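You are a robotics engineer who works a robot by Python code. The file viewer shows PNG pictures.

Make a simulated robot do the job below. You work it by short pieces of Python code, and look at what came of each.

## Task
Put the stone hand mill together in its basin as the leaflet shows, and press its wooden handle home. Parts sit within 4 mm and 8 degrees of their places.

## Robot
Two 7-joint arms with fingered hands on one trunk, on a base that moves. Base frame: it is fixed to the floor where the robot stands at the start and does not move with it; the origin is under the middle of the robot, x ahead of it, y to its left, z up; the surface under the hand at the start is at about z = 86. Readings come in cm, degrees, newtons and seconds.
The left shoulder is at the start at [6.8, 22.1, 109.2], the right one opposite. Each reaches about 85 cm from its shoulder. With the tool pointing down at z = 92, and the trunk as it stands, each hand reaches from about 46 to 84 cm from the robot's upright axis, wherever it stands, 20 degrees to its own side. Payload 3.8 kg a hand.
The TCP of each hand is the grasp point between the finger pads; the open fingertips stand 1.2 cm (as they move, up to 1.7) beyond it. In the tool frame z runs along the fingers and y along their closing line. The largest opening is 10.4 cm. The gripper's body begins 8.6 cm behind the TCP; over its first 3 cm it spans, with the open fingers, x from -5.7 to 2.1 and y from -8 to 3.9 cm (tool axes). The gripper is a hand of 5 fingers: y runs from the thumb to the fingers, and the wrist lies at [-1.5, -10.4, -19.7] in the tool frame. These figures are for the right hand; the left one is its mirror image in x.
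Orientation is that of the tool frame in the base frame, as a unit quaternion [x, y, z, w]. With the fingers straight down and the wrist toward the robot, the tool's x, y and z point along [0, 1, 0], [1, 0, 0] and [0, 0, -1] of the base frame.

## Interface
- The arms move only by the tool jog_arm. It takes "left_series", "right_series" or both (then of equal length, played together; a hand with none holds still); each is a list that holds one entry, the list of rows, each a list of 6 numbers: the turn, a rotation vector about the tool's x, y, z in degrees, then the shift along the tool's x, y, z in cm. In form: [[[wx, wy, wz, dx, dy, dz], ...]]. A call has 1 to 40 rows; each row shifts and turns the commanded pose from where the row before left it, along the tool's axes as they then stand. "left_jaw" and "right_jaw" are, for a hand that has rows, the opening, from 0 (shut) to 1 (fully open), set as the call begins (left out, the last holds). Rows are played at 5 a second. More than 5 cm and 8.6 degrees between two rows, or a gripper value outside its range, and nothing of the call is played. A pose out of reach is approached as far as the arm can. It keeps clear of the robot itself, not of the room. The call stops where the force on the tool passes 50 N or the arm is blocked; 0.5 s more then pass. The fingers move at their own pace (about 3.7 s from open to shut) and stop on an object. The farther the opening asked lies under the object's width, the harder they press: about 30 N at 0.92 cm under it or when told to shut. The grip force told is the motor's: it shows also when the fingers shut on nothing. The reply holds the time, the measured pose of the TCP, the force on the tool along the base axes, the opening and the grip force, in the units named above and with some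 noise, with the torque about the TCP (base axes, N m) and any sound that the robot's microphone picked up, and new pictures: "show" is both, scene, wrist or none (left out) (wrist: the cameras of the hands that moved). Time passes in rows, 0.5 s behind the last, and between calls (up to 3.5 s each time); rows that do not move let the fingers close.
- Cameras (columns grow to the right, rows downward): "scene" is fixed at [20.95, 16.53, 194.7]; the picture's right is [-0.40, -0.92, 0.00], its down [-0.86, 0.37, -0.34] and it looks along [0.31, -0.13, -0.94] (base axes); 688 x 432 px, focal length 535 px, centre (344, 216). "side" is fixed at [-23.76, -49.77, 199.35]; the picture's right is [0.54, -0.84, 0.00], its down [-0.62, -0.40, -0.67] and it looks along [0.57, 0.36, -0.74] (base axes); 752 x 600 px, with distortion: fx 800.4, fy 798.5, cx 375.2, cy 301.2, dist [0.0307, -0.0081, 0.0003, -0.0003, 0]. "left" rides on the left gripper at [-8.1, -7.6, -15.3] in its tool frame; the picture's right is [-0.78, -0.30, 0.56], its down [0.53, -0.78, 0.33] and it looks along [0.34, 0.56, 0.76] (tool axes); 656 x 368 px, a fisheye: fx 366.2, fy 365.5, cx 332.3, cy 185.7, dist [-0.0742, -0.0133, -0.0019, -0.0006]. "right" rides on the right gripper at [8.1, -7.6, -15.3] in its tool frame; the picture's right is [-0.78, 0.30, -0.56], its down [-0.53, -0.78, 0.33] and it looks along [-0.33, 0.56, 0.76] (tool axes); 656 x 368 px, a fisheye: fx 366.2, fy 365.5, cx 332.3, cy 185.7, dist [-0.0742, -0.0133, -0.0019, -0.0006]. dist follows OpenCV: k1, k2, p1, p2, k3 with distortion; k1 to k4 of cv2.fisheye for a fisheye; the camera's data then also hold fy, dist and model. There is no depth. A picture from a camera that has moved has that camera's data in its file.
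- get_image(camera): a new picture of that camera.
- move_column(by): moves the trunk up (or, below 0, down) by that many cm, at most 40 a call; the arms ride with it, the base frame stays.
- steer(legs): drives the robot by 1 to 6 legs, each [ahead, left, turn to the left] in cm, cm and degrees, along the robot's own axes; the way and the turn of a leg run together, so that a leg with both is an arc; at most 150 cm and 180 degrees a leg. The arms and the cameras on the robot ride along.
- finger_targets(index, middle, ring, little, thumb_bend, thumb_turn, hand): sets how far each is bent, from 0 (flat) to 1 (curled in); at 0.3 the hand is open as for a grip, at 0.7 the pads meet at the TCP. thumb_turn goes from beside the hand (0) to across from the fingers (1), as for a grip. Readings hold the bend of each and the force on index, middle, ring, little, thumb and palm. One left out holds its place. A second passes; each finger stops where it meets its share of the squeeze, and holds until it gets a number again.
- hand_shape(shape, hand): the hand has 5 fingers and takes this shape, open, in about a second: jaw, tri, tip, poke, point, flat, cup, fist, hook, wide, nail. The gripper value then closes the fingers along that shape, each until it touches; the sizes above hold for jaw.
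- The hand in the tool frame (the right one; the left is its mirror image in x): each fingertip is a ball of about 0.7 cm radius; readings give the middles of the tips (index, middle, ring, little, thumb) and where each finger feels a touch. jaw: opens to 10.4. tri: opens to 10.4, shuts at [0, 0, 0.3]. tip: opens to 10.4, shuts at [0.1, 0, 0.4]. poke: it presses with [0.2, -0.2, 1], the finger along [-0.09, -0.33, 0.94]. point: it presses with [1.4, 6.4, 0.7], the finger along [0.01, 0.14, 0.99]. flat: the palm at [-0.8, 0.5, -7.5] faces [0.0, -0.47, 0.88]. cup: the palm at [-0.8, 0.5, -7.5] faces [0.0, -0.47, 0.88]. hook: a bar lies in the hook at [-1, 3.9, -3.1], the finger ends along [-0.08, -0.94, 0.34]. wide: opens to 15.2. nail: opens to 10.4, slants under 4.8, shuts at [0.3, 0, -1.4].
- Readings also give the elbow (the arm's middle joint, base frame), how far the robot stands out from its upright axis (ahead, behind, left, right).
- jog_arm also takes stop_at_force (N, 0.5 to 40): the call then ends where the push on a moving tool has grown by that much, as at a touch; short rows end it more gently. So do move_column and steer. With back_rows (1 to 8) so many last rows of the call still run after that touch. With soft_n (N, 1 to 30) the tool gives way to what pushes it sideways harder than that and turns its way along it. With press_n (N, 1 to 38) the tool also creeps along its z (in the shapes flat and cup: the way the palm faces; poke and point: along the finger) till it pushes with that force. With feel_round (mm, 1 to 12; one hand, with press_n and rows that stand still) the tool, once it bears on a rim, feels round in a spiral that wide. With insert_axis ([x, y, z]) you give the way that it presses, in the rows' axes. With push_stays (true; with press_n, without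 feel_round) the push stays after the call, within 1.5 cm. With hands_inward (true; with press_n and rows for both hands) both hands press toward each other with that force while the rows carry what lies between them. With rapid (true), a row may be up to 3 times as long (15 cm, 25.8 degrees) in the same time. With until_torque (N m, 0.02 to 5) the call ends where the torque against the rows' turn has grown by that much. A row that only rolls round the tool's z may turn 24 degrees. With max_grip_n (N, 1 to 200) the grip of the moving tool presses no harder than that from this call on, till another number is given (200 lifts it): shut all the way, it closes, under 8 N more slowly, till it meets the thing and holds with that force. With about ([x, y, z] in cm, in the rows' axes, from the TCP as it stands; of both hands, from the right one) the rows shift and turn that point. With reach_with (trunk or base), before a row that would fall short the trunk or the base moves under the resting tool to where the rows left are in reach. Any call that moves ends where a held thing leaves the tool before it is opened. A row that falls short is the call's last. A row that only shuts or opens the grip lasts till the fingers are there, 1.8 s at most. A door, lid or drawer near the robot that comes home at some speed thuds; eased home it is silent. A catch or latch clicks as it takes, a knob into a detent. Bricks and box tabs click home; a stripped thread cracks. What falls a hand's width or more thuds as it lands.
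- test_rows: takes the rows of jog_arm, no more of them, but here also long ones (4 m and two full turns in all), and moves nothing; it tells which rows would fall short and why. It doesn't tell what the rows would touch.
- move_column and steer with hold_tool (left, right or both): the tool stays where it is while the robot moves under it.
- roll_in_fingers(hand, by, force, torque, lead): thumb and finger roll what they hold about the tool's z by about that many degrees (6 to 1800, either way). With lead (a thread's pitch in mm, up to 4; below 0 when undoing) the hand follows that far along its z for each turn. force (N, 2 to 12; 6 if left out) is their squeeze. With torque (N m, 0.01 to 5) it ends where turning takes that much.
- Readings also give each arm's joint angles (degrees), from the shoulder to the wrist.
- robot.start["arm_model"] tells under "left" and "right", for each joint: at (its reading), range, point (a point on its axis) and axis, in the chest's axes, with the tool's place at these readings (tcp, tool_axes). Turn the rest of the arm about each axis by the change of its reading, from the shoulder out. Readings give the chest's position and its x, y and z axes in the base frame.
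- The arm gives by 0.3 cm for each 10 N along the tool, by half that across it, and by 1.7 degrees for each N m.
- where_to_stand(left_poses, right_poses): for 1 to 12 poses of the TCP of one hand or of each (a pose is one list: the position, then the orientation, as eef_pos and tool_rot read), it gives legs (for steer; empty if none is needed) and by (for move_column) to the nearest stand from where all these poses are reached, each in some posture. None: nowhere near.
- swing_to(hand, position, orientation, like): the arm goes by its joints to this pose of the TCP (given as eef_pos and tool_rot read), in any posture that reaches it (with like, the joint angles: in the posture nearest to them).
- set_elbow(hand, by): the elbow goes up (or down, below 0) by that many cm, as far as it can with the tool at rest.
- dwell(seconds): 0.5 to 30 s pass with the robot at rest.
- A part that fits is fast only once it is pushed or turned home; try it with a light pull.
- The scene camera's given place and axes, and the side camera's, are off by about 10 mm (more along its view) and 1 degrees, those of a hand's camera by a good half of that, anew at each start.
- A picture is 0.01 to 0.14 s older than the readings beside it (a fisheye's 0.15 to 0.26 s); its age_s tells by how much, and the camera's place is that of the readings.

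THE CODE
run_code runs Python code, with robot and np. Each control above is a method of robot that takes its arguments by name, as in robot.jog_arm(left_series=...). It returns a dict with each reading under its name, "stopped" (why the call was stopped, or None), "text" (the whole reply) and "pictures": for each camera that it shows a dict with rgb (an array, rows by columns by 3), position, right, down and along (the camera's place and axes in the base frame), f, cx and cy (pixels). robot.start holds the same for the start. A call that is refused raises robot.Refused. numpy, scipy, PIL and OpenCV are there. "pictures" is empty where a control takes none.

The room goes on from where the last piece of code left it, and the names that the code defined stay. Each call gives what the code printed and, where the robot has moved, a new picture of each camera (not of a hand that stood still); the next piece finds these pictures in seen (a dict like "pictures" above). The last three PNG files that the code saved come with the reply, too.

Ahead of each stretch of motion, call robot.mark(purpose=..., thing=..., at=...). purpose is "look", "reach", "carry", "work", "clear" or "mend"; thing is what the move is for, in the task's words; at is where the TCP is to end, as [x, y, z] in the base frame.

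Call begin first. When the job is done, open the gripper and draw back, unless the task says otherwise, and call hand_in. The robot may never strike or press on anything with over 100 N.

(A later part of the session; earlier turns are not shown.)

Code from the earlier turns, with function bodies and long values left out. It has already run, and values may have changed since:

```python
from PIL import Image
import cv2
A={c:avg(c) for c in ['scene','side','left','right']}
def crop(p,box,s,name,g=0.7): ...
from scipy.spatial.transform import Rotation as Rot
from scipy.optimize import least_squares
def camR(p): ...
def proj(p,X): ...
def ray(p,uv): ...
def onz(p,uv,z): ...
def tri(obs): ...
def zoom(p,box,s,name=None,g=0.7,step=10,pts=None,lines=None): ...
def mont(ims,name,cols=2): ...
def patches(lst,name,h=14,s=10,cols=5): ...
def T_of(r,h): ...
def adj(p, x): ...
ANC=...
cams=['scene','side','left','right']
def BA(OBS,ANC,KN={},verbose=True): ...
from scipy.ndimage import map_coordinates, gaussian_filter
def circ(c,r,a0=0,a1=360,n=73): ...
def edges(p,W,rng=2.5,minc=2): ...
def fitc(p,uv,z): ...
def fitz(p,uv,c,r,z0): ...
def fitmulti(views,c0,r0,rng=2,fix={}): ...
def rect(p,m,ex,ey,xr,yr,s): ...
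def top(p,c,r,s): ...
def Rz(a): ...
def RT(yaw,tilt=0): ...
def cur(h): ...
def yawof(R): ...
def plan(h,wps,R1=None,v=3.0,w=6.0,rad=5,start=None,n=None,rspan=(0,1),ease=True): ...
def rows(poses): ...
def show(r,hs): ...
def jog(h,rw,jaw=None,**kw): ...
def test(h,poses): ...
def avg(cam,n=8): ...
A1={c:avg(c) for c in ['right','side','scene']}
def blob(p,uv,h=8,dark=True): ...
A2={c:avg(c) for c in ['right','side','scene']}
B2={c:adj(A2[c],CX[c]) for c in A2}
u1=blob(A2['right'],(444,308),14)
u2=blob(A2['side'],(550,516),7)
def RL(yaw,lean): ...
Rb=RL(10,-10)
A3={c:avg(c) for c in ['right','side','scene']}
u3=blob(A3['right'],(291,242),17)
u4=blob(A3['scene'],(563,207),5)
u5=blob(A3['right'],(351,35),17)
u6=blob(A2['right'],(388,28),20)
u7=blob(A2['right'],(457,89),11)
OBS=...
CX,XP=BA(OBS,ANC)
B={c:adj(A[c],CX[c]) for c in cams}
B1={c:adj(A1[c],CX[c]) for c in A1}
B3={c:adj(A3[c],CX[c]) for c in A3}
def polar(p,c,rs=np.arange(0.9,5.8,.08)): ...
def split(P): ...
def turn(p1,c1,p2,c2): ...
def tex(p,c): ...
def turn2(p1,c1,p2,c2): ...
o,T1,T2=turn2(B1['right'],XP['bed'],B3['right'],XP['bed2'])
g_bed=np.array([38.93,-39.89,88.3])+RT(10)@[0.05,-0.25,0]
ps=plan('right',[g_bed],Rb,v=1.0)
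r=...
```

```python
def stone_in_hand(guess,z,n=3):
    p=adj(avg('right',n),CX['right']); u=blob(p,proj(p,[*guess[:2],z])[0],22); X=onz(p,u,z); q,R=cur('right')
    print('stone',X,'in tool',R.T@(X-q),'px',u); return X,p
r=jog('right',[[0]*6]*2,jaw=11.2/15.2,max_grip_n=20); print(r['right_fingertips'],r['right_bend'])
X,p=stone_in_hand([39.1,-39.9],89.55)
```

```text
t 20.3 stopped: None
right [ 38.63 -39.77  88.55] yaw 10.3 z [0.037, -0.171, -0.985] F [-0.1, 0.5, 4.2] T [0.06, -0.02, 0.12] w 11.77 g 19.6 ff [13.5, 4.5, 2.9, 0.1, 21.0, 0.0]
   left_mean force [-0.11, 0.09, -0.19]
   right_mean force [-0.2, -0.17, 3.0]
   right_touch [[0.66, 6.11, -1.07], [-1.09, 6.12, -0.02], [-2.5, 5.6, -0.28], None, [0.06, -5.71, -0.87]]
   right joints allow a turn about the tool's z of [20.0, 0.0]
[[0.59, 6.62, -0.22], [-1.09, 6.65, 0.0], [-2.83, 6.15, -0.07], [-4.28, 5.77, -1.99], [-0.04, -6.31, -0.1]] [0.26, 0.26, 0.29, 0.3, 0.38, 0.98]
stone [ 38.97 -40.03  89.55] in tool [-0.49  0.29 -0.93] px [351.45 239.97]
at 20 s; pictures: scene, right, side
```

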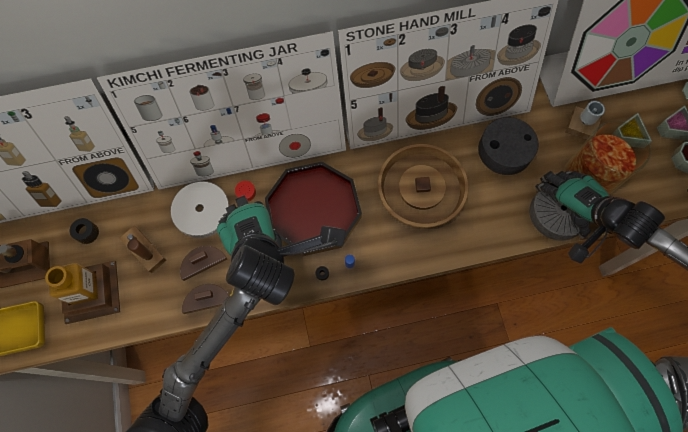

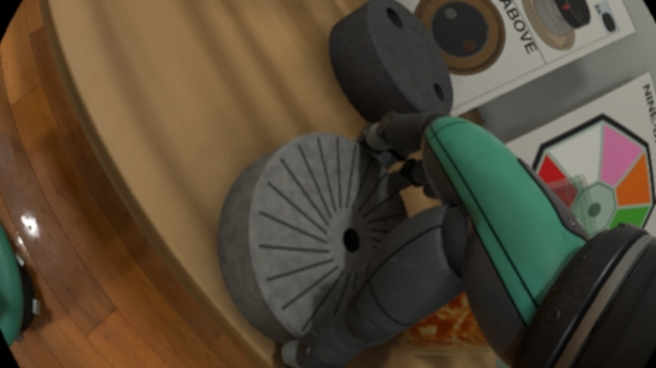

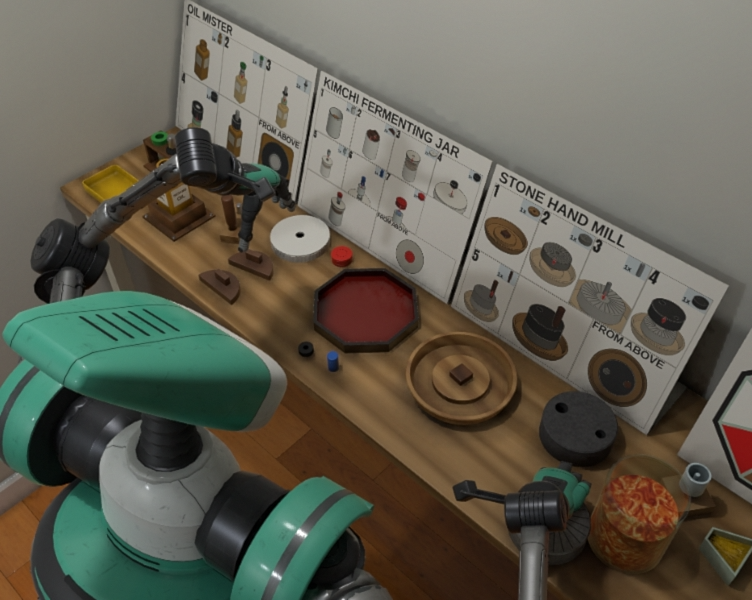

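```python
robot.mark(purpose='carry',thing='grooved lower stone',at=[55.4,-15.6,90.3])
p,R=cur('right')
ps=plan('right',[p+[0,0.05,0.7],p+[0.1,0.6,1.6]],v=0.4,rad=0.5)
r=jog('right',rows(ps)+[[0]*6]*2); print(r['right_fingertips'],r['right_bend'])
X,p=stone_in_hand([39.1,-39.4],cur('right')[0][2]+1.0)
```

```text
t 22.9 stopped: None
right [ 38.56 -39.27  89.98] yaw 10.1 z [0.028, -0.171, -0.985] F [0.2, -0.5, -10.1] T [-0.01, 0.02, 0.01] w 11.65 g 14.4 ff [10.3, 2.9, 3.0, 0.0, 16.6, 0.0]
   left_mean force [0.14, -0.08, 0.1]
   right_mean force [0.08, 0.12, -10.2]
   right_touch [[0.63, 6.11, -0.96], [-1.04, 6.14, -0.02], [-2.51, 5.66, -0.31], None, [0.12, -5.75, -0.92]]
   right joints allow a turn about the tool's z of [10.0, 0.0]
[[0.69, 6.66, -0.21], [-0.96, 6.59, -0.02], [-2.73, 6.11, -0.11], [-4.28, 5.77, -1.99], [-0.04, -6.31, -0.1]] [0.26, 0.26, 0.29, 0.3, 0.38, 0.97]
stone [ 38.79 -39.19  90.98] in tool [-0.14  0.23 -0.99] px [348.92 240.01]
at 23 s; pictures: scene, right, side
```

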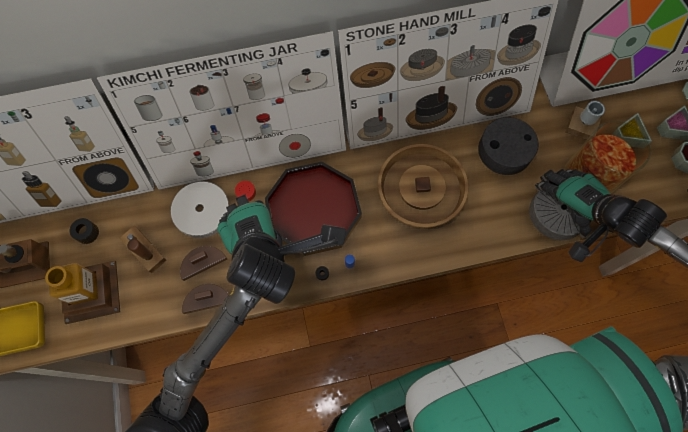

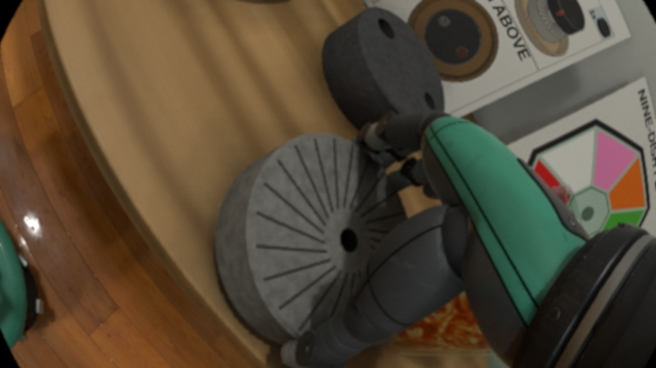

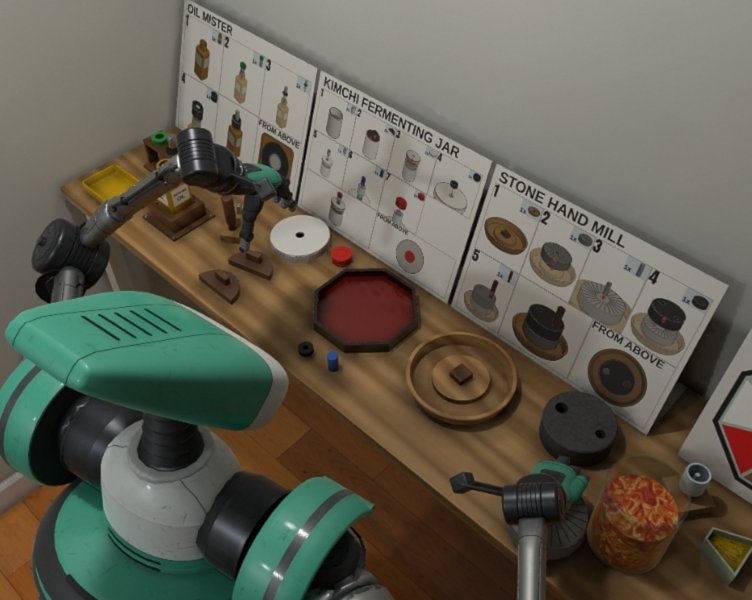

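```python
print(turn2(B1['right'],XP['bed'],p,X)[0][:2])
q,R=cur('right'); off=R.T@(X-q)
R1=Rz(-21.3)@R
tgt=np.array([XP['ten'][0],XP['ten'][1],94.3])-R1@off
ps=plan('right',[[42.5,-31,93.8],[50,-21.5,93.9],tgt],R1,v=2.0,rad=4)
r=jog('right',rows(ps),jaw=10.9/15.2,max_grip_n=22); print(r['right_fingertips'],r['right_bend'])
X,p=stone_in_hand(XP['ten'],cur('right')[0][2]+1.0)
```

```text
[(0.65, 13.3), (0.32, 163.3)]
t 27.2 stopped: None
right [ 55.5  -15.79  93.3 ] yaw -11.1 z [-0.033, -0.169, -0.985] F [-0.9, 0.5, -11.2] T [0.03, 0.04, -0.01] w 11.55 g 21.4 ff [16.8, 5.6, 8.1, 0.1, 31.2, 0.1]
   right_touch [[0.57, 6.2, -1.01], [-0.99, 6.19, 0.04], [-2.58, 5.82, -0.15], None, [-0.03, -5.59, -0.75]]
   right joints allow a turn about the tool's z of [130.0, -50.0]
[[0.7, 6.71, -0.27], [-1.06, 6.81, 0.0], [-2.71, 6.21, -0.06], [-4.28, 5.77, -1.99], [-0.01, -6.17, 0.01]] [0.25, 0.26, 0.28, 0.3, 0.38, 0.97]
stone [ 55.77 -15.95  94.3 ] in tool [-0.27  0.29 -0.97] px [348.27 237.64]
at 27 s; pictures: scene, right, side
```

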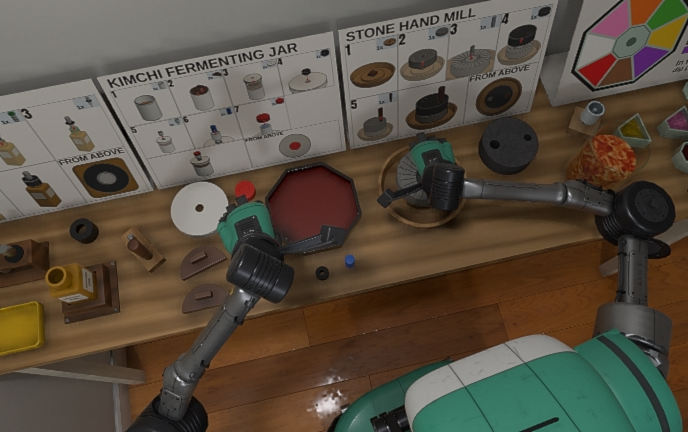

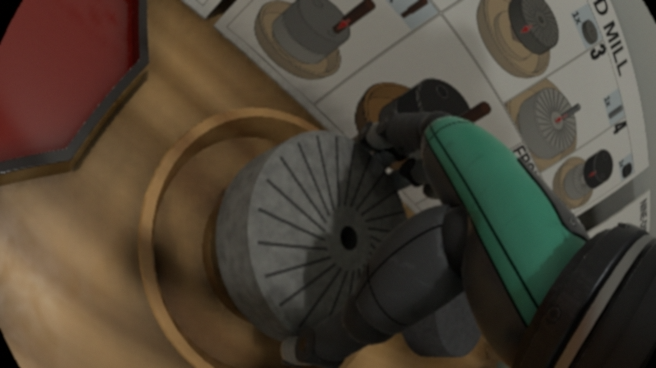

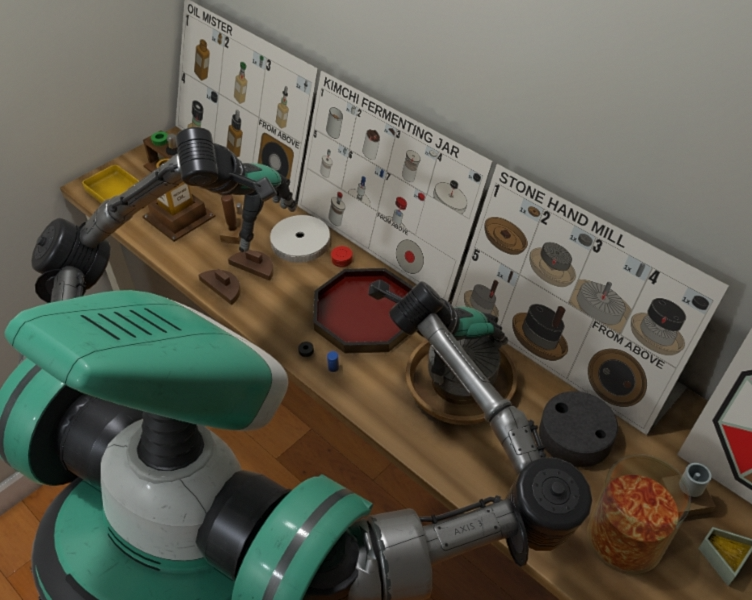

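```python
A4={c:avg(c) for c in ['right','side','scene','left']}; B4={c:adj(A4[c],CX[c]) for c in A4}
def circ3(c,t,r,dz,a0,a1,n=60):
    Rm=Rot.from_rotvec([t[0],t[1],0]).as_matrix(); return np.array(c)+circ([0,0,dz],r,a0,a1,n)@Rm.T
def fitpose(arcs,pts,c0,rng=3,t0=(0,0),prior=None):
    x=np.r_[c0,t0]
    for it in range(3):
        E=[edges(p,circ3(x[:3],x[3:],r,dz,*a),rng if p.get('model')=='fisheye' else 1.5) for p,r,dz,a in arcs]
        def res(x):
            Rm=Rot.from_rotvec([x[3],x[4],0]).as_matrix(); n=Rm[:,2]; out=[]
            for (p,r,dz,a),e in zip(arcs,E):
                if len(e)<3: continue
                c=x[:3]+n*dz; d=ray(p,e); P=p['position']+d*(((c-p['position'])@n)/(d@n))[:,None]
                out+=list((np.linalg.norm(P-c,axis=1)-r)*(1 if p.get('model')=='fisheye' else .5))
            for p,uv in pts: out+=list((proj(p,x[:3])[0]-uv)*.3)
            if prior: out+=list(prior(x))
            return np.array(out)
        o=least_squares(res,x,loss='soft_l1',f_scale=.04); x=o.x
    return x,np.median(abs(o.fun))
u=blob(A4['right'],(348,237),20)
arcs=[(B4['right'],5.95,0,(10,160)),(B4['right'],6,-3.15,(85,140)),(B4['scene'],5.97,0,(20,70)),(B4['side'],5.97,0,(-90,-30))]
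x,e=fitpose(arcs,[(B4['right'],u)],X); print(x[:3],np.degrees(x[3:]),e)
x3,e=fitpose([(B3['right'],5.95,0,(30,180)),(B3['right'],6,-3.15,(105,160))],[(B3['right'],u3)],XP['bed2']); print('ref',x3[:3],np.degrees(x3[3:]),e)
plat,_=fitmulti([(B['scene'],(0,360)),(B['side'],(0,360)),(B['right'],(0,360)),(B1['right'],(110,290))],[55.6,-15.9,88.2],5,1.5); print('plat',plat,_)
rim,_=fitmulti([(B['scene'],(-80,60)),(B['right'],(0,360)),(B4['right'],(30,170))],[55.6,-15.9,89.7],9.6,2); print('rim',rim,_)
print('rim now',fitmulti([(B4['right'],(30,170))],rim[:3],rim[3],3,fix={2:rim[2],3:rim[3]}))
Ls=[circ3(x[:3],x[3:],6,0,0,360),circ3(x[:3],x[3:],6,-3.15,0,360),circ(plat[:3],plat[3]),circ(rim[:3],rim[3])]
zoom(A4['right'],(120,90,440,368),4,'a.png',step=40,g=.55,lines=[proj(B4['right'],L) for L in Ls])
patches([(A4['right'],proj(B4['right'],XP[k])[0]) for k in ['a2','a3','a5']],'b.png',cols=3)
print([proj(B4['right'],XP[k])[0] for k in ['a2','a3','a5']], turn2(B1['right'],XP['bed'],B4['right'],x[:3])[0][:2])
```

```text
[ 55.84 -16.06  93.87] [ 0.77 -0.97] 0.018993548201907462
ref [ 38.85 -39.83  89.84] [-1.65  0.14] 0.0068357627695312395
plat [ 55.61 -15.89  88.09   4.96] 0.04084076280669713
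rim [ 55.55 -15.85  89.21   9.53] 0.02900436231512682
rim now (array([ 55.53, -15.82,  89.21,   9.53]), np.float64(0.021878202809523017))
[array([526.81,  29.33]), array([557.35, 120.11]), array([343.1 ,  24.69])] [(0.26, -178.0), (0.24, 167.0)]
at 27 s; pictures: a.png, b.png
```

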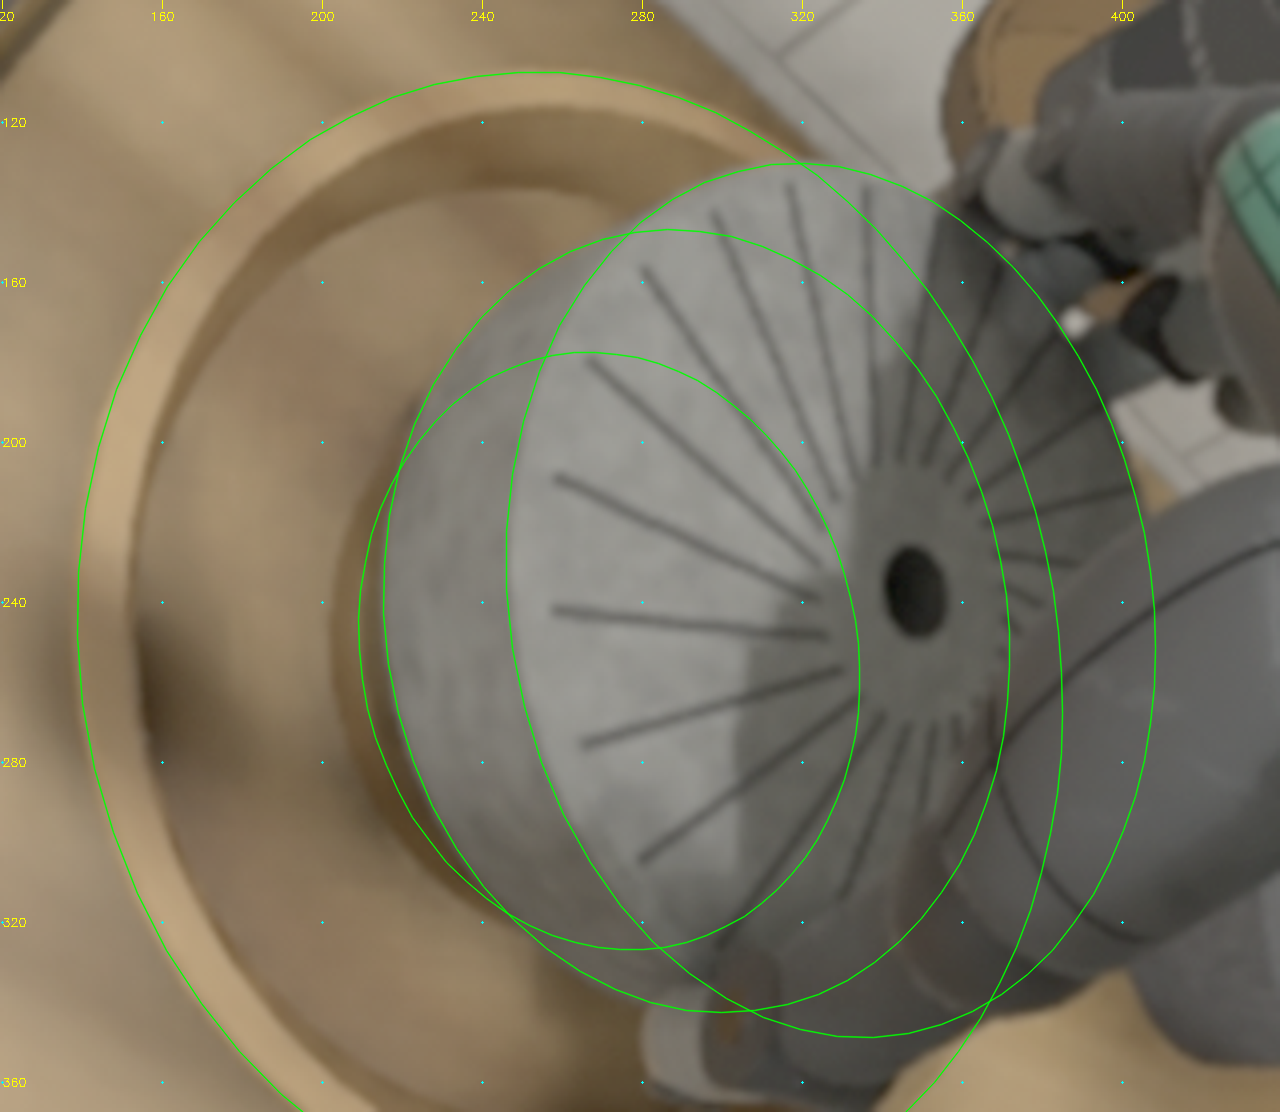

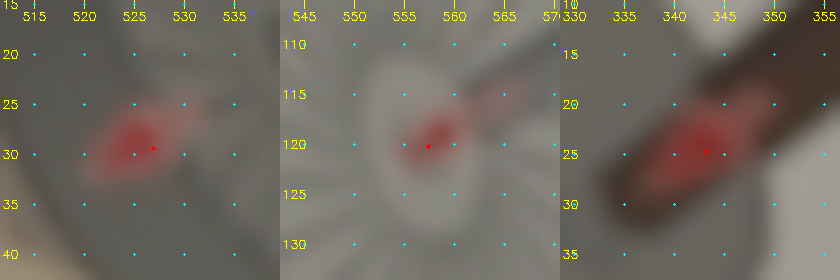

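```python
print(turn(B1['right'],XP['bed'],B4['right'],[55.8,-16,94.1])[0])
q,R=cur('right')
ps=plan('right',[q+[-0.23,0.14,-0.8],q+[-0.23,0.14,-3.4]],v=0.3,rad=0.3)
r=jog('right',rows(ps),stop_at_force=4); print(r['right_fingertips'],cur('right')[0]-q)
X,p=stone_in_hand(XP['ten'],cur('right')[0][2]+0.8)
```

```text
4.997888606430135
t 29.2 stopped: stopped in row 8 (right hand): the force on the tool changed by as much as was asked; the commanded pose now lies on the row's line, as far along as the tool got
right [ 55.21 -15.82  92.26] yaw -11.1 z [-0.031, -0.17, -0.985] F [0.4, 0.3, -7.4] T [0.06, 0.02, -0.02] w 11.64 g 22.0 ff [16.4, 6.1, 7.9, 0.0, 29.7, 0.0]
   right_touch [[0.63, 6.2, -1.01], [-1.09, 6.16, -0.1], [-2.6, 5.86, -0.27], None, [0.02, -5.62, -0.72]]
   right joints allow a turn about the tool's z of [140.0, -50.0]
   stopped in row 8 (right hand) the force on the tool changed by as much as was asked; the commanded pose now lies on the row's line, as far along as the tool got
[[0.58, 6.84, -0.21], [-1.14, 6.59, -0.09], [-2.71, 6.21, -0.06], [-4.28, 5.77, -1.99], [-0.03, -6.16, 0.0]] [-0.29 -0.03 -1.04]
stone [ 55.55 -16.05  93.06] in tool [-0.3   0.38 -0.76] px [348.78 237.94]
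at 29 s; pictures: scene, right, side
```

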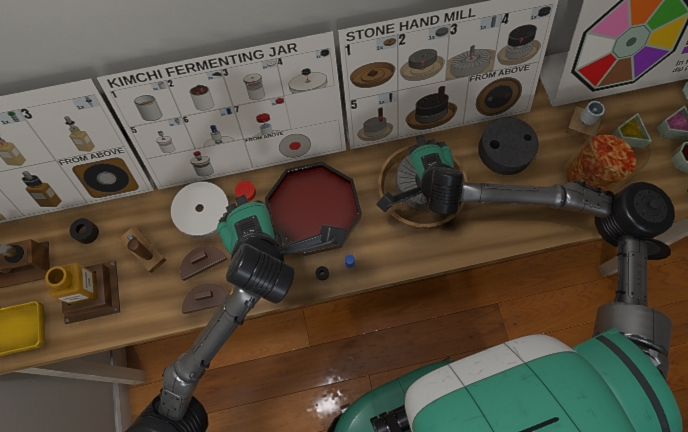

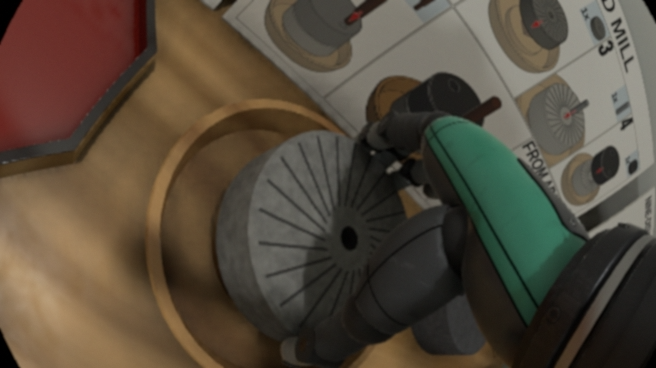

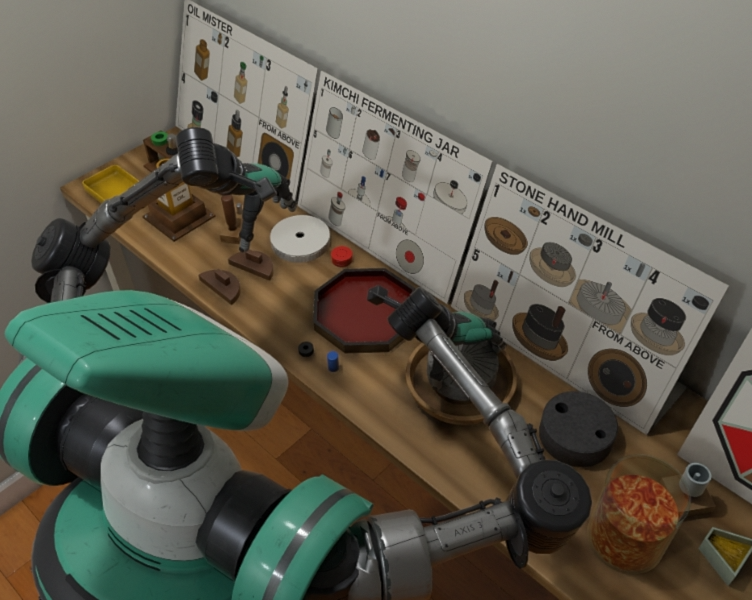

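```python
A5={c:avg(c) for c in ['right','side','scene','left']}; B5={c:adj(A5[c],CX[c]) for c in A5}
u=blob(A5['right'],(348,237),20)
for z in [92.6,92.8,93.0]: print(z,onz(B5['right'],u,z))
print('rim now',fitmulti([(B5['right'],(30,170))],rim[:3],rim[3],3,fix={2:rim[2],3:rim[3]}),fitmulti([(B5['right'],(30,170))],rim[:3],rim[3],3,fix={3:9.5}))
c=onz(B5['right'],u,92.85)
Ls=[circ(c,6),circ(c-[0,0,3.4],6),circ(rim[:3],rim[3]),circ(c,.6)]
mont([zoom(A5['side'],(400,315,525,430),6,step=40,g=.5,lines=[proj(B5['side'],L) for L in Ls]),zoom(A5['scene'],(372,135,472,232),7.5,step=40,g=.5,lines=[proj(B5['scene'],L) for L in Ls]),zoom(A5['left'],(560,20,656,140),6,step=40,g=.5,lines=[proj(B5['left'],L) for L in Ls]),zoom(A5['side'],(400,315,525,430),6,step=40,g=.5)],'a.png')
```

```text
92.6 [ 55.77 -16.49  92.6 ]
92.8 [ 55.67 -16.3   92.8 ]
93.0 [ 55.58 -16.11  93.  ]
rim now (array([ 55.47, -15.79,  89.21,   9.53]), np.float64(0.02124793051999685)) (array([ 55.41, -15.74,  89.38,   9.5 ]), np.float64(0.015898164930295167))
at 29 s; pictures: a.png
```

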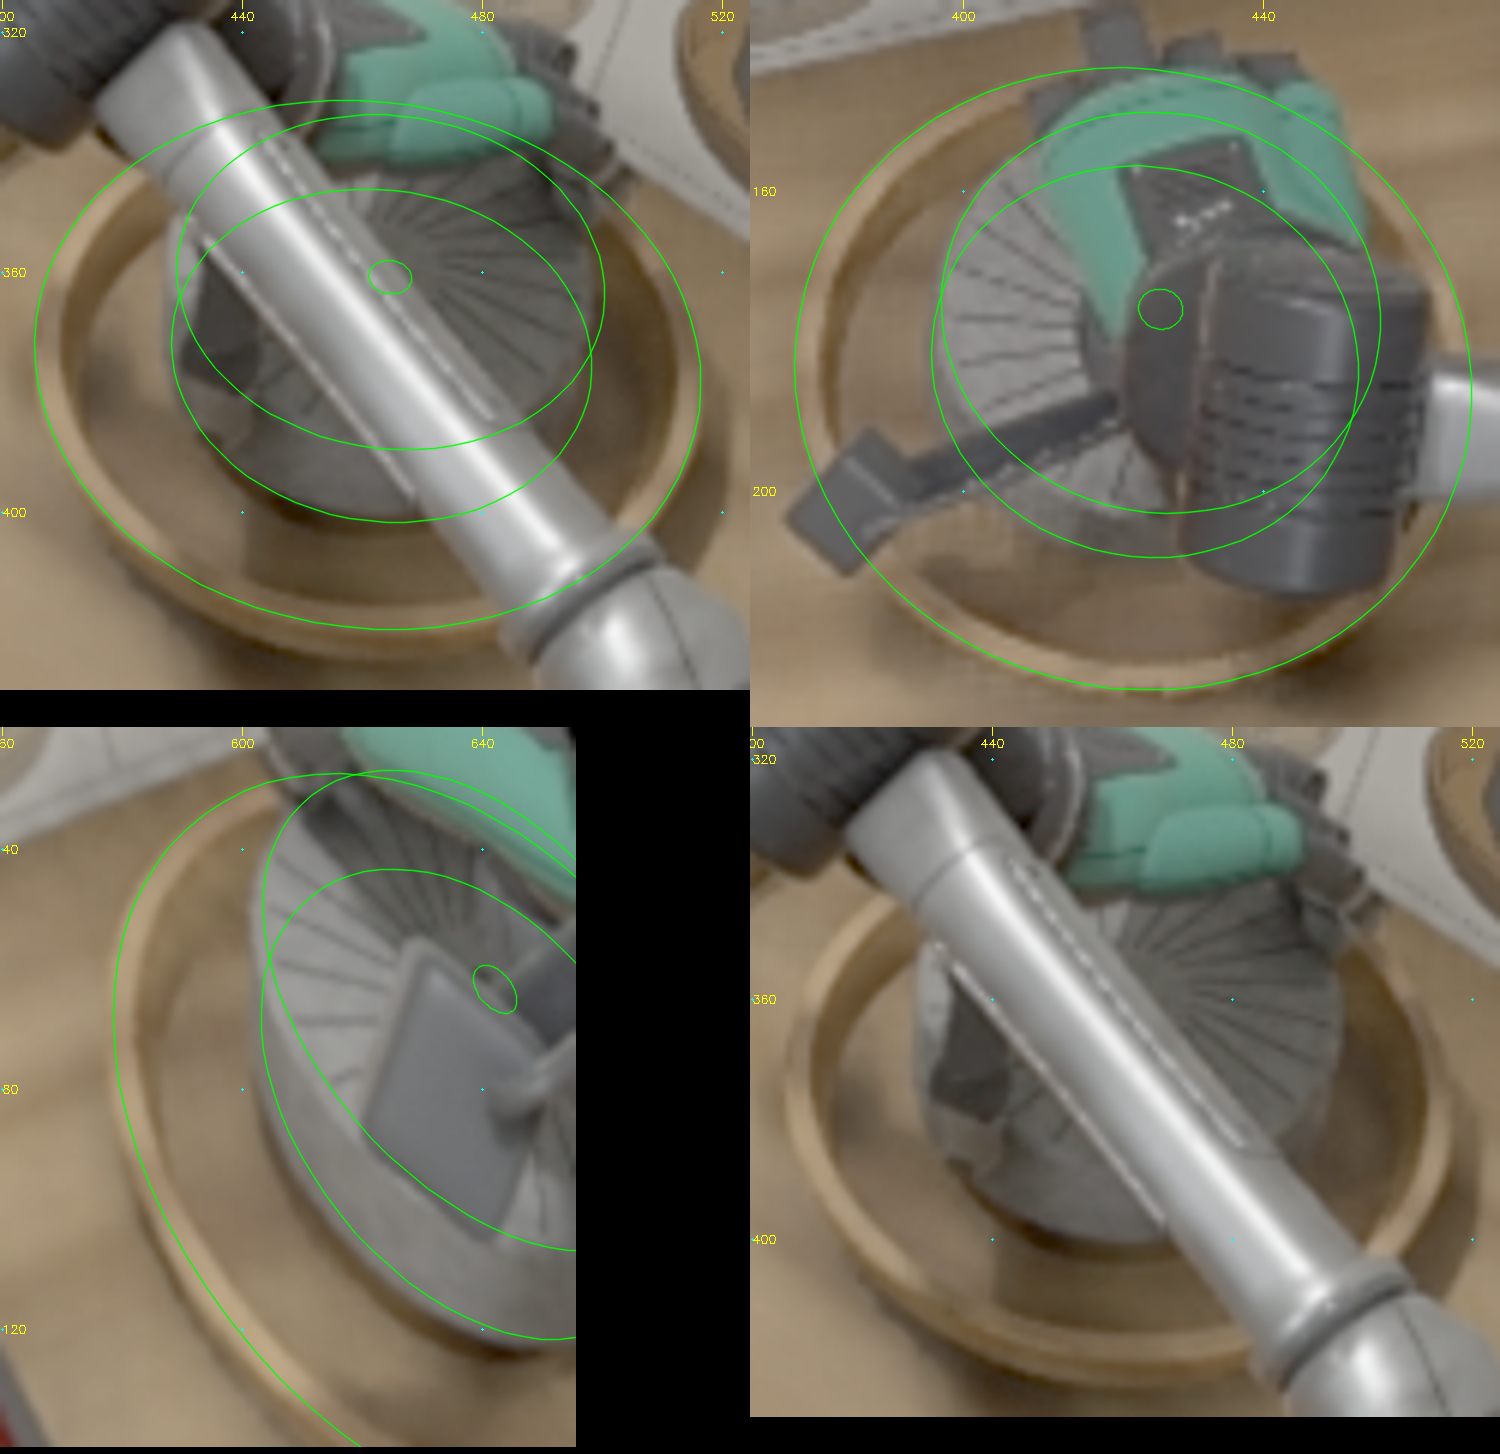

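```python
for H in [3.2,3.4]:
    arcs=[(B5['right'],5.95,0,(10,160)),(B5['right'],6,-H,(85,140)),(B5['scene'],5.97,0,(15,110)),(B5['side'],5.97,0,(-90,-40)),(B5['side'],6,-H,(135,235)),(B5['left'],5.97,0,(15,60)),(B5['left'],6,-H,(70,160)),(B5['scene'],6,-H,(120,160))]
    x,e=fitpose(arcs,[(B5['right'],u)],[55.58,-16,92.95]); print(H,x[:3],np.degrees(x[3:]),e,'bottom',circ3(x[:3],x[3:],0,-H,0,1)[0])
    x,e=fitpose(arcs[2:],[],[55.58,-16,92.95],prior=lambda x:x[3:]*3); print(H,x[:3],np.degrees(x[3:]),e,'bottom',circ3(x[:3],x[3:],0,-H,0,1)[0])
for c_,a in [('left',(10,170)),('scene',(0,200)),('side',(-80,130))]: print(c_,fitmulti([(B5[c_],a)],rim[:3],rim[3],1.5,fix={2:rim[2]}))
```

```text
3.2 [ 55.69 -15.96  92.66] [ 1.36 -1.26] 0.03647656573908864 bottom [ 55.76 -15.88  89.46]
3.2 [ 55.74 -15.94  92.58] [ 0.62 -0.22] 0.022259574158083772 bottom [ 55.75 -15.9   89.38]
3.4 [ 55.68 -15.96  92.84] [-0.51 -0.28] 0.03388514332077608 bottom [ 55.7  -15.99  89.44]
3.4 [ 55.75 -15.94  92.76] [0.38 1.53] 0.025930765883784845 bottom [ 55.66 -15.92  89.36]
left (array([ 55.53, -15.56,  89.21,   9.51]), np.float64(0.018447587401841048))
scene (array([ 55.49, -15.86,  89.21,   9.54]), np.float64(0.04354041400065789))
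side (array([ 55.41, -15.93,  89.21,   9.53]), np.float64(0.03392269319256158))
at 29 s; pictures: none, as the robot has not moved
```

```python
q,R=cur('right')
ps=plan('right',[q+[-0.14,0.16,-0.05]],Rz(1.4)@R,n=3,ease=False)
r=jog('right',rows(ps)+[[0]*6]*2); print(cur('right')[0]-q)
X,p=stone_in_hand(XP['ten'],93.0)
```

```text
t 30.4 stopped: None
right [ 55.04 -15.58  92.22] yaw -9.9 z [-0.029, -0.173, -0.985] F [0.4, -1.1, -5.6] T [0.02, -0.03, 0.0] w 11.6 g 22.4 ff [15.8, 6.1, 7.9, 0.1, 29.7, 0.1]
   left_mean force [-0.21, -0.01, -0.12]
   right_mean force [0.68, -1.06, -7.09]
   right_touch [[0.62, 6.22, -0.99], [-1.08, 6.19, -0.07], [-2.54, 5.74, -0.25], None, [0.1, -5.62, -0.87]]
   right joints allow a turn about the tool's z of [140.0, -50.0]
[-0.17  0.24 -0.04]
stone [ 55.57 -16.1   93.  ] in tool [-0.56  0.61 -0.69] px [348.83 237.88]
at 30 s; pictures: scene, side
```

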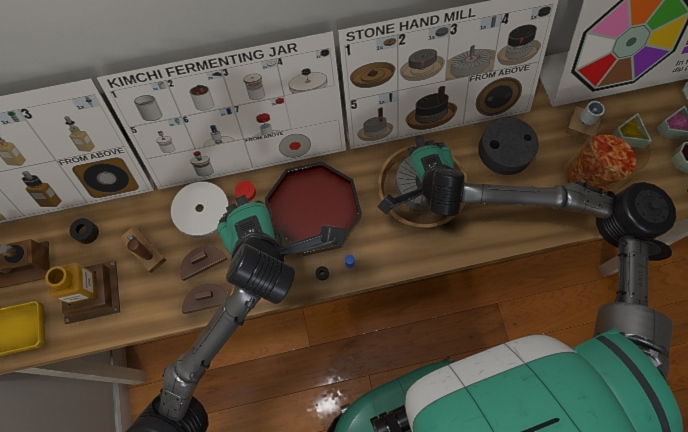

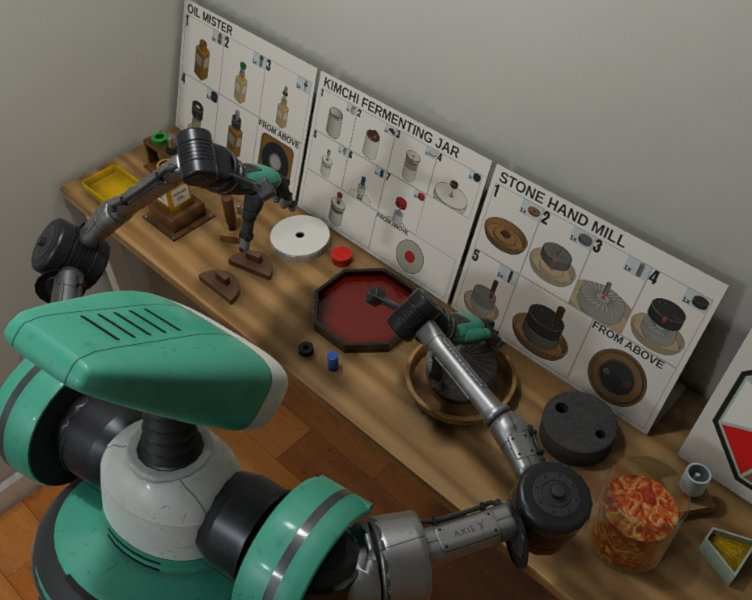

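```python
A6={c:avg(c) for c in ['right','side','scene','left']}; B6={c:adj(A6[c],CX[c]) for c in A6}
print(A5['right']['position'],A6['right']['position'],A5['right']['right'],A6['right']['right'])
print('rim now',fitmulti([(B6['right'],(30,170))],rim[:3],rim[3],4,fix={2:rim[2],3:rim[3]}))
H=3.4
for Bk in [B5,B6]:
    arcs=[(Bk['scene'],5.97,0,(15,110)),(Bk['side'],5.97,0,(-90,-40)),(Bk['side'],6,-H,(135,235)),(Bk['left'],5.97,0,(15,60)),(Bk['left'],6,-H,(70,160)),(Bk['scene'],6,-H,(120,160))]
    x,e=fitpose(arcs,[],[55.58,-16,92.85],prior=lambda x:np.r_[x[3:]*30,(x[2]-92.8)*10]); print(x[:3],np.degrees(x[3:]),e)
def cart(T):
    rs=np.arange(0.9,5.7,.06); g=np.arange(-6,6,.04); Yy,Xx=np.meshgrid(-g,-g); rr=np.hypot(Xx,Yy); aa=np.degrees(np.arctan2(Yy,Xx))%360
    return map_coordinates(T,[(rr-.9)/.06,aa*2],order=1)
ims=[]
for pp,cc in [(B1['right'],XP['bed']),(B3['right'],XP['bed2'])]:
    T,M=tex(pp,cc); T=(T-T.sum(1,keepdims=True)/(M.sum(1,keepdims=True)+1e-6))*M; c=cart(T); m=cart(M)
    F=np.fft.fft2(c,(600,600)); ac=np.fft.fftshift(np.fft.ifft2(abs(F)**2).real); mm=np.fft.fftshift(np.fft.ifft2(abs(np.fft.fft2(m,(600,600)))**2).real)
    ac=ac/np.sqrt(np.maximum(mm,2000)); ac/=ac.max()
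    sp=np.fft.fftshift(abs(F))[250:350,250:350]
    ims+=[cv2.resize(np.uint8(np.clip(128+c*5000,0,255)),(500,500)),cv2.resize(np.uint8(np.clip(100+ac*400,0,255))[100:500,100:500],(500,500)),cv2.resize(np.uint8(255*sp/sp.max()),(500,500))]
mont([np.dstack([i]*3) for i in ims],'a.png',3)
```

```text
[ 49.69  -3.81 105.77] [ 49.34  -3.8  105.87] [ 0.16 -0.71  0.68] [ 0.18 -0.71  0.69]
rim now (array([ 55.54, -15.77,  89.21,   9.53]), np.float64(0.02189841580463181))
[ 55.72 -15.93  92.8 ] [-0.02  0.23] 0.028448828677483995
[ 55.56 -15.8   92.8 ] [-0.04  1.13] 0.029459089426285834
at 30 s; pictures: a.png
```

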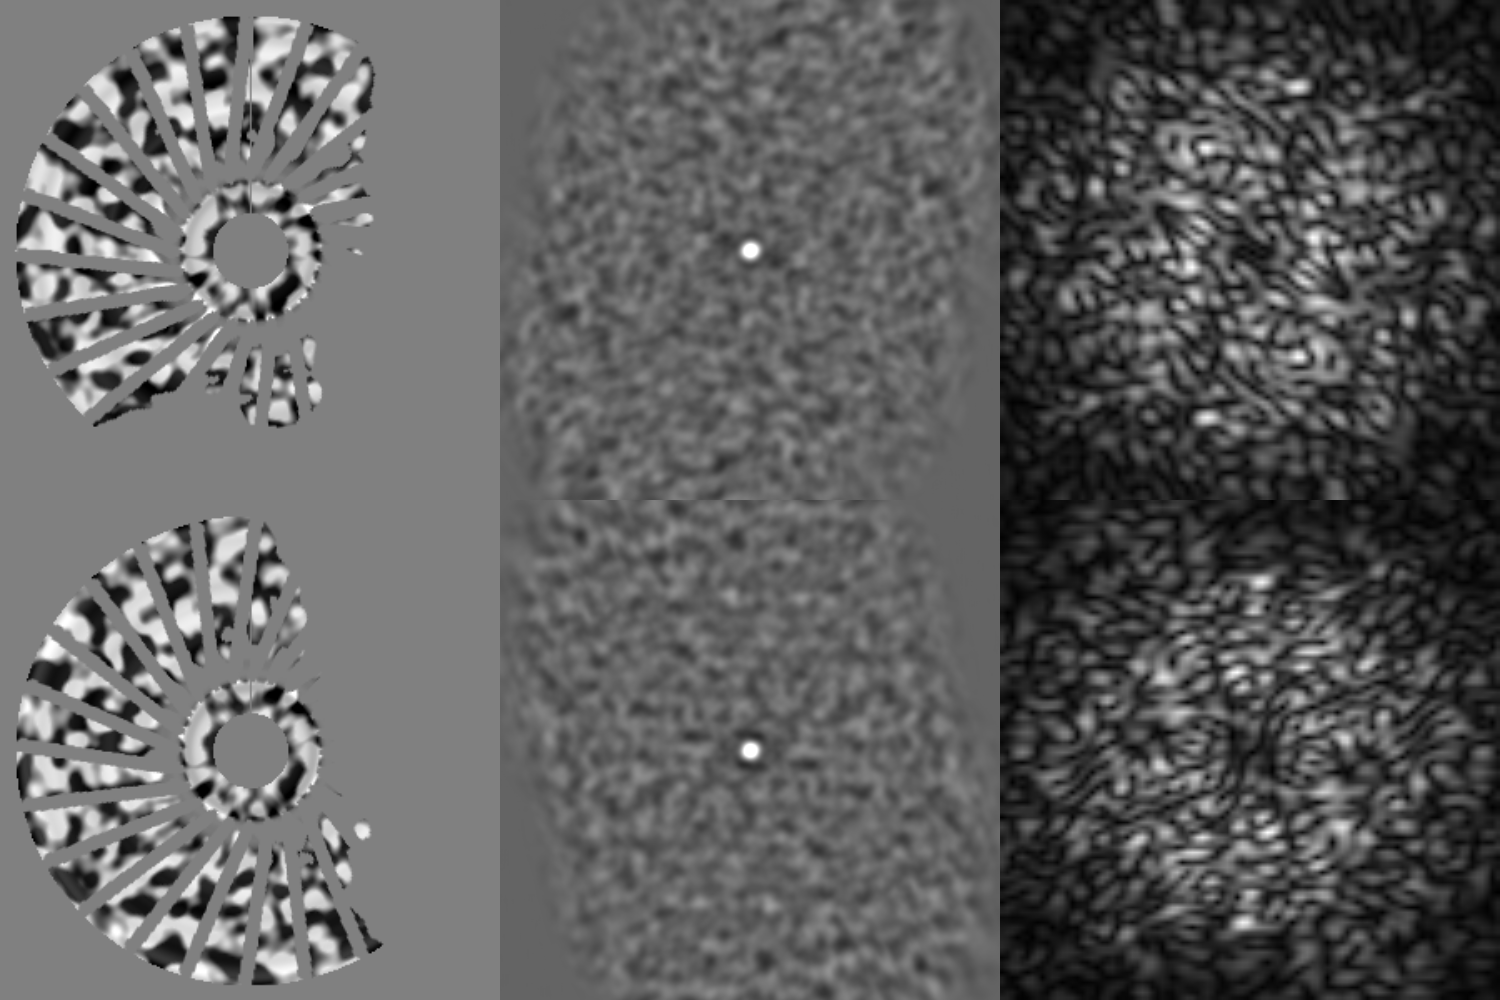

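```python
def spin(h,c,ang,n,shift=(0,0,0)):
    q,R=cur(h); c=np.array([c[0],c[1],q[2]]); return [(c+Rz(ang*i/n)@(q-c)+np.array(shift)*min(1,i/2),Rz(ang*i/n)@R) for i in range(n+1)]
q,R=cur('right'); offb=R.T@np.array([0.4,-0.22,0.65])
robot.mark(purpose='work',thing='grooved lower stone',at=(q-[0,0,1.2]).tolist())
for k in range(2):
    q,R=cur('right')
    r=jog('right',rows(spin('right',q+R@offb,-15,7,(0,0,-0.05 if k==0 else 0)))+[[0]*6]*2,until_torque=0.2)
    if r['stopped'] or r.get('right_mean force',r['right_ft_force'])[2]<-8.3: break
A7={c:avg(c) for c in ['right','side','scene','left']}; B7={c:adj(A7[c],CX[c]) for c in A7}
print('rim now',fitmulti([(B7['right'],(10,140))],rim[:3],rim[3],4,fix={2:rim[2],3:rim[3]}))
X,p=stone_in_hand(XP['ten'],93.0)
```

```text
t 32.5 stopped: None
right [ 55.22 -15.46  92.18] yaw -24.5 z [-0.07, -0.156, -0.985] F [0.4, -0.6, -10.6] T [-0.02, 0.0, 0.02] w 11.61 g 22.5 ff [14.6, 4.9, 6.2, 0.1, 25.6, 0.0]
   left_mean force [0.1, -0.08, 0.25]
   right_mean force [1.05, -0.21, -9.5]
   right_touch [[0.6, 6.03, -0.96], [-1.08, 6.09, -0.12], [-2.56, 5.82, -0.23], None, [0.01, -5.72, -0.95]]
   right joints allow a turn about the tool's z of [110.0, -60.0]
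rim now (array([ 55.52, -15.74,  89.21,   9.53]), np.float64(0.03979582272997639))
stone [ 55.42 -15.99  93.  ] in tool [-0.53  0.4  -0.74] px [348.38 240.24]
at 33 s; pictures: scene, right, side
```

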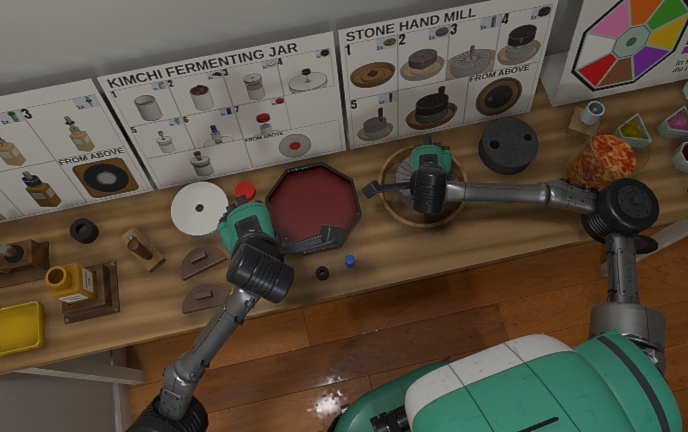

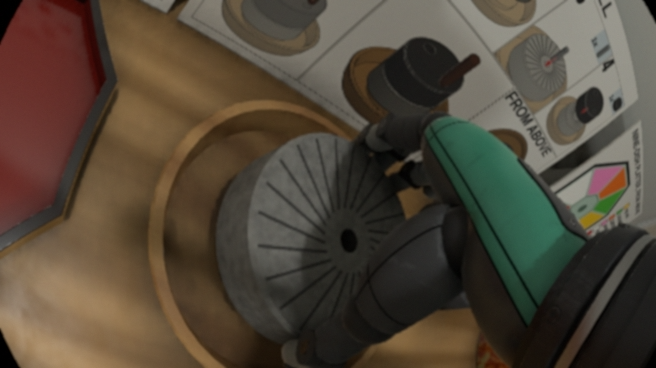

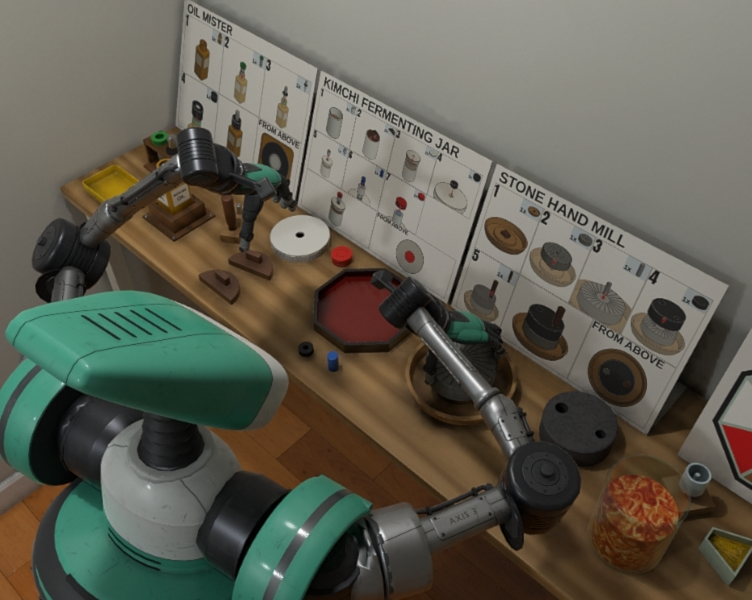

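```python
q,R=cur('right')
ps=plan('right',[q+[0.06,0,-1.8]],n=7,ease=False)
r=jog('right',rows(ps),stop_at_force=6); print(cur('right')[0]-q)
X,p=stone_in_hand(XP['ten'],cur('right')[0][2]+0.8)
```

```text
t 33.7 stopped: stopped in row 3 (right hand): the force on the tool changed by as much as was asked; the commanded pose now lies on the row's line, as far along as the tool got
right [ 55.08 -15.57  92.06] yaw -24.5 z [-0.069, -0.158, -0.985] F [0.4, -0.5, -8.8] T [-0.02, -0.03, -0.04] w 11.61 g 22.1 ff [16.4, 5.5, 6.4, 0.0, 27.0, 0.0]
   right_touch [[0.59, 6.08, -0.98], [-1.11, 6.24, -0.1], [-2.58, 5.68, -0.16], None, [-0.01, -5.69, -0.82]]
   right joints allow a turn about the tool's z of [110.0, -60.0]
   stopped in row 3 (right hand) the force on the tool changed by as much as was asked; the commanded pose now lies on the row's line, as far along as the tool got
[-0.14 -0.11 -0.12]
stone [ 55.4  -16.01  92.86] in tool [-0.4   0.47 -0.74] px [348.72 239.28]
at 34 s; pictures: scene, side
```

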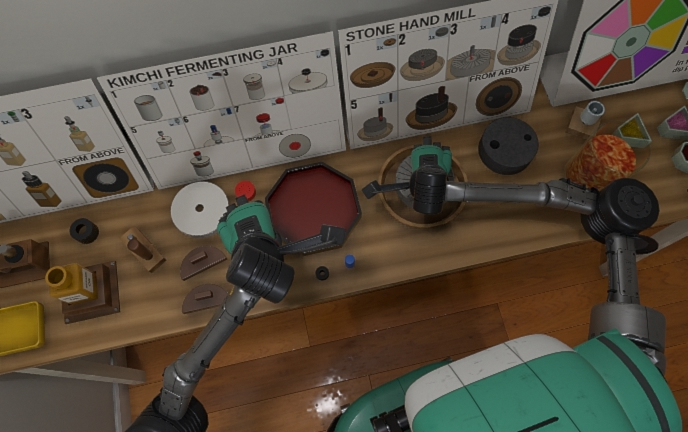

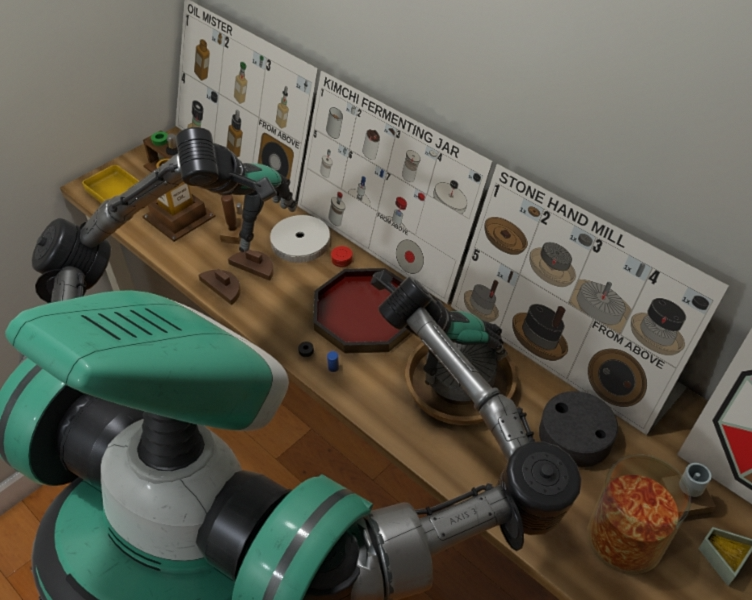

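```python
def allcams(n=6,cs=('right','side','scene','left')):
    return {c:adj(avg(c,n),CX[c]) for c in cs}
def stonefit(Bk,z,name='a.png',arcs_=None):
    H=3.4
    arcs=arcs_ or [(Bk['scene'],5.97,0,(15,70)),(Bk['side'],5.97,0,(-90,-50)),(Bk['side'],6,-H,(135,235)),(Bk['scene'],6,-H,(100,160))]
    x,e=fitpose(arcs,[],[55.55,-15.85,z],prior=lambda x:np.r_[x[3:]*100,(x[2]-z)*10]); print('fixed cams',x[:3],np.degrees(x[3:]),e)
    c=x[:3]; Ls=[circ(c,6),circ(c-[0,0,H],6),circ(rim[:3],rim[3])]
    mont([zoom(Bk['side'],(400,315,525,430),6,step=40,g=.5,lines=[proj(Bk['side'],L) for L in Ls]),zoom(Bk['scene'],(372,135,472,232),7.5,step=40,g=.5,lines=[proj(Bk['scene'],L) for L in Ls]),zoom(Bk['left'],(560,20,656,140),6,step=40,g=.5,lines=[proj(Bk['left'],L) for L in Ls]),zoom(Bk['right'],(130,90,430,368),2.5,step=40,g=.5,lines=[proj(Bk['right'],L) for L in Ls])],name)
    return c
B8=allcams(); c=stonefit(B8,92.8); c7=stonefit(B7,92.8,'b.png'); c6=stonefit(B6,92.8,'b.png')
import os; os.remove('b.png')
```

```text
fixed cams [ 55.49 -15.85  92.8 ] [-0.  0.] 0.03918621068170891
fixed cams [ 55.46 -15.82  92.8 ] [-0.    0.01] 0.03083706144061127
fixed cams [ 55.43 -15.89  92.8 ] [-0.  0.] 0.04138097137628316
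at 34 s; pictures: a.png
```

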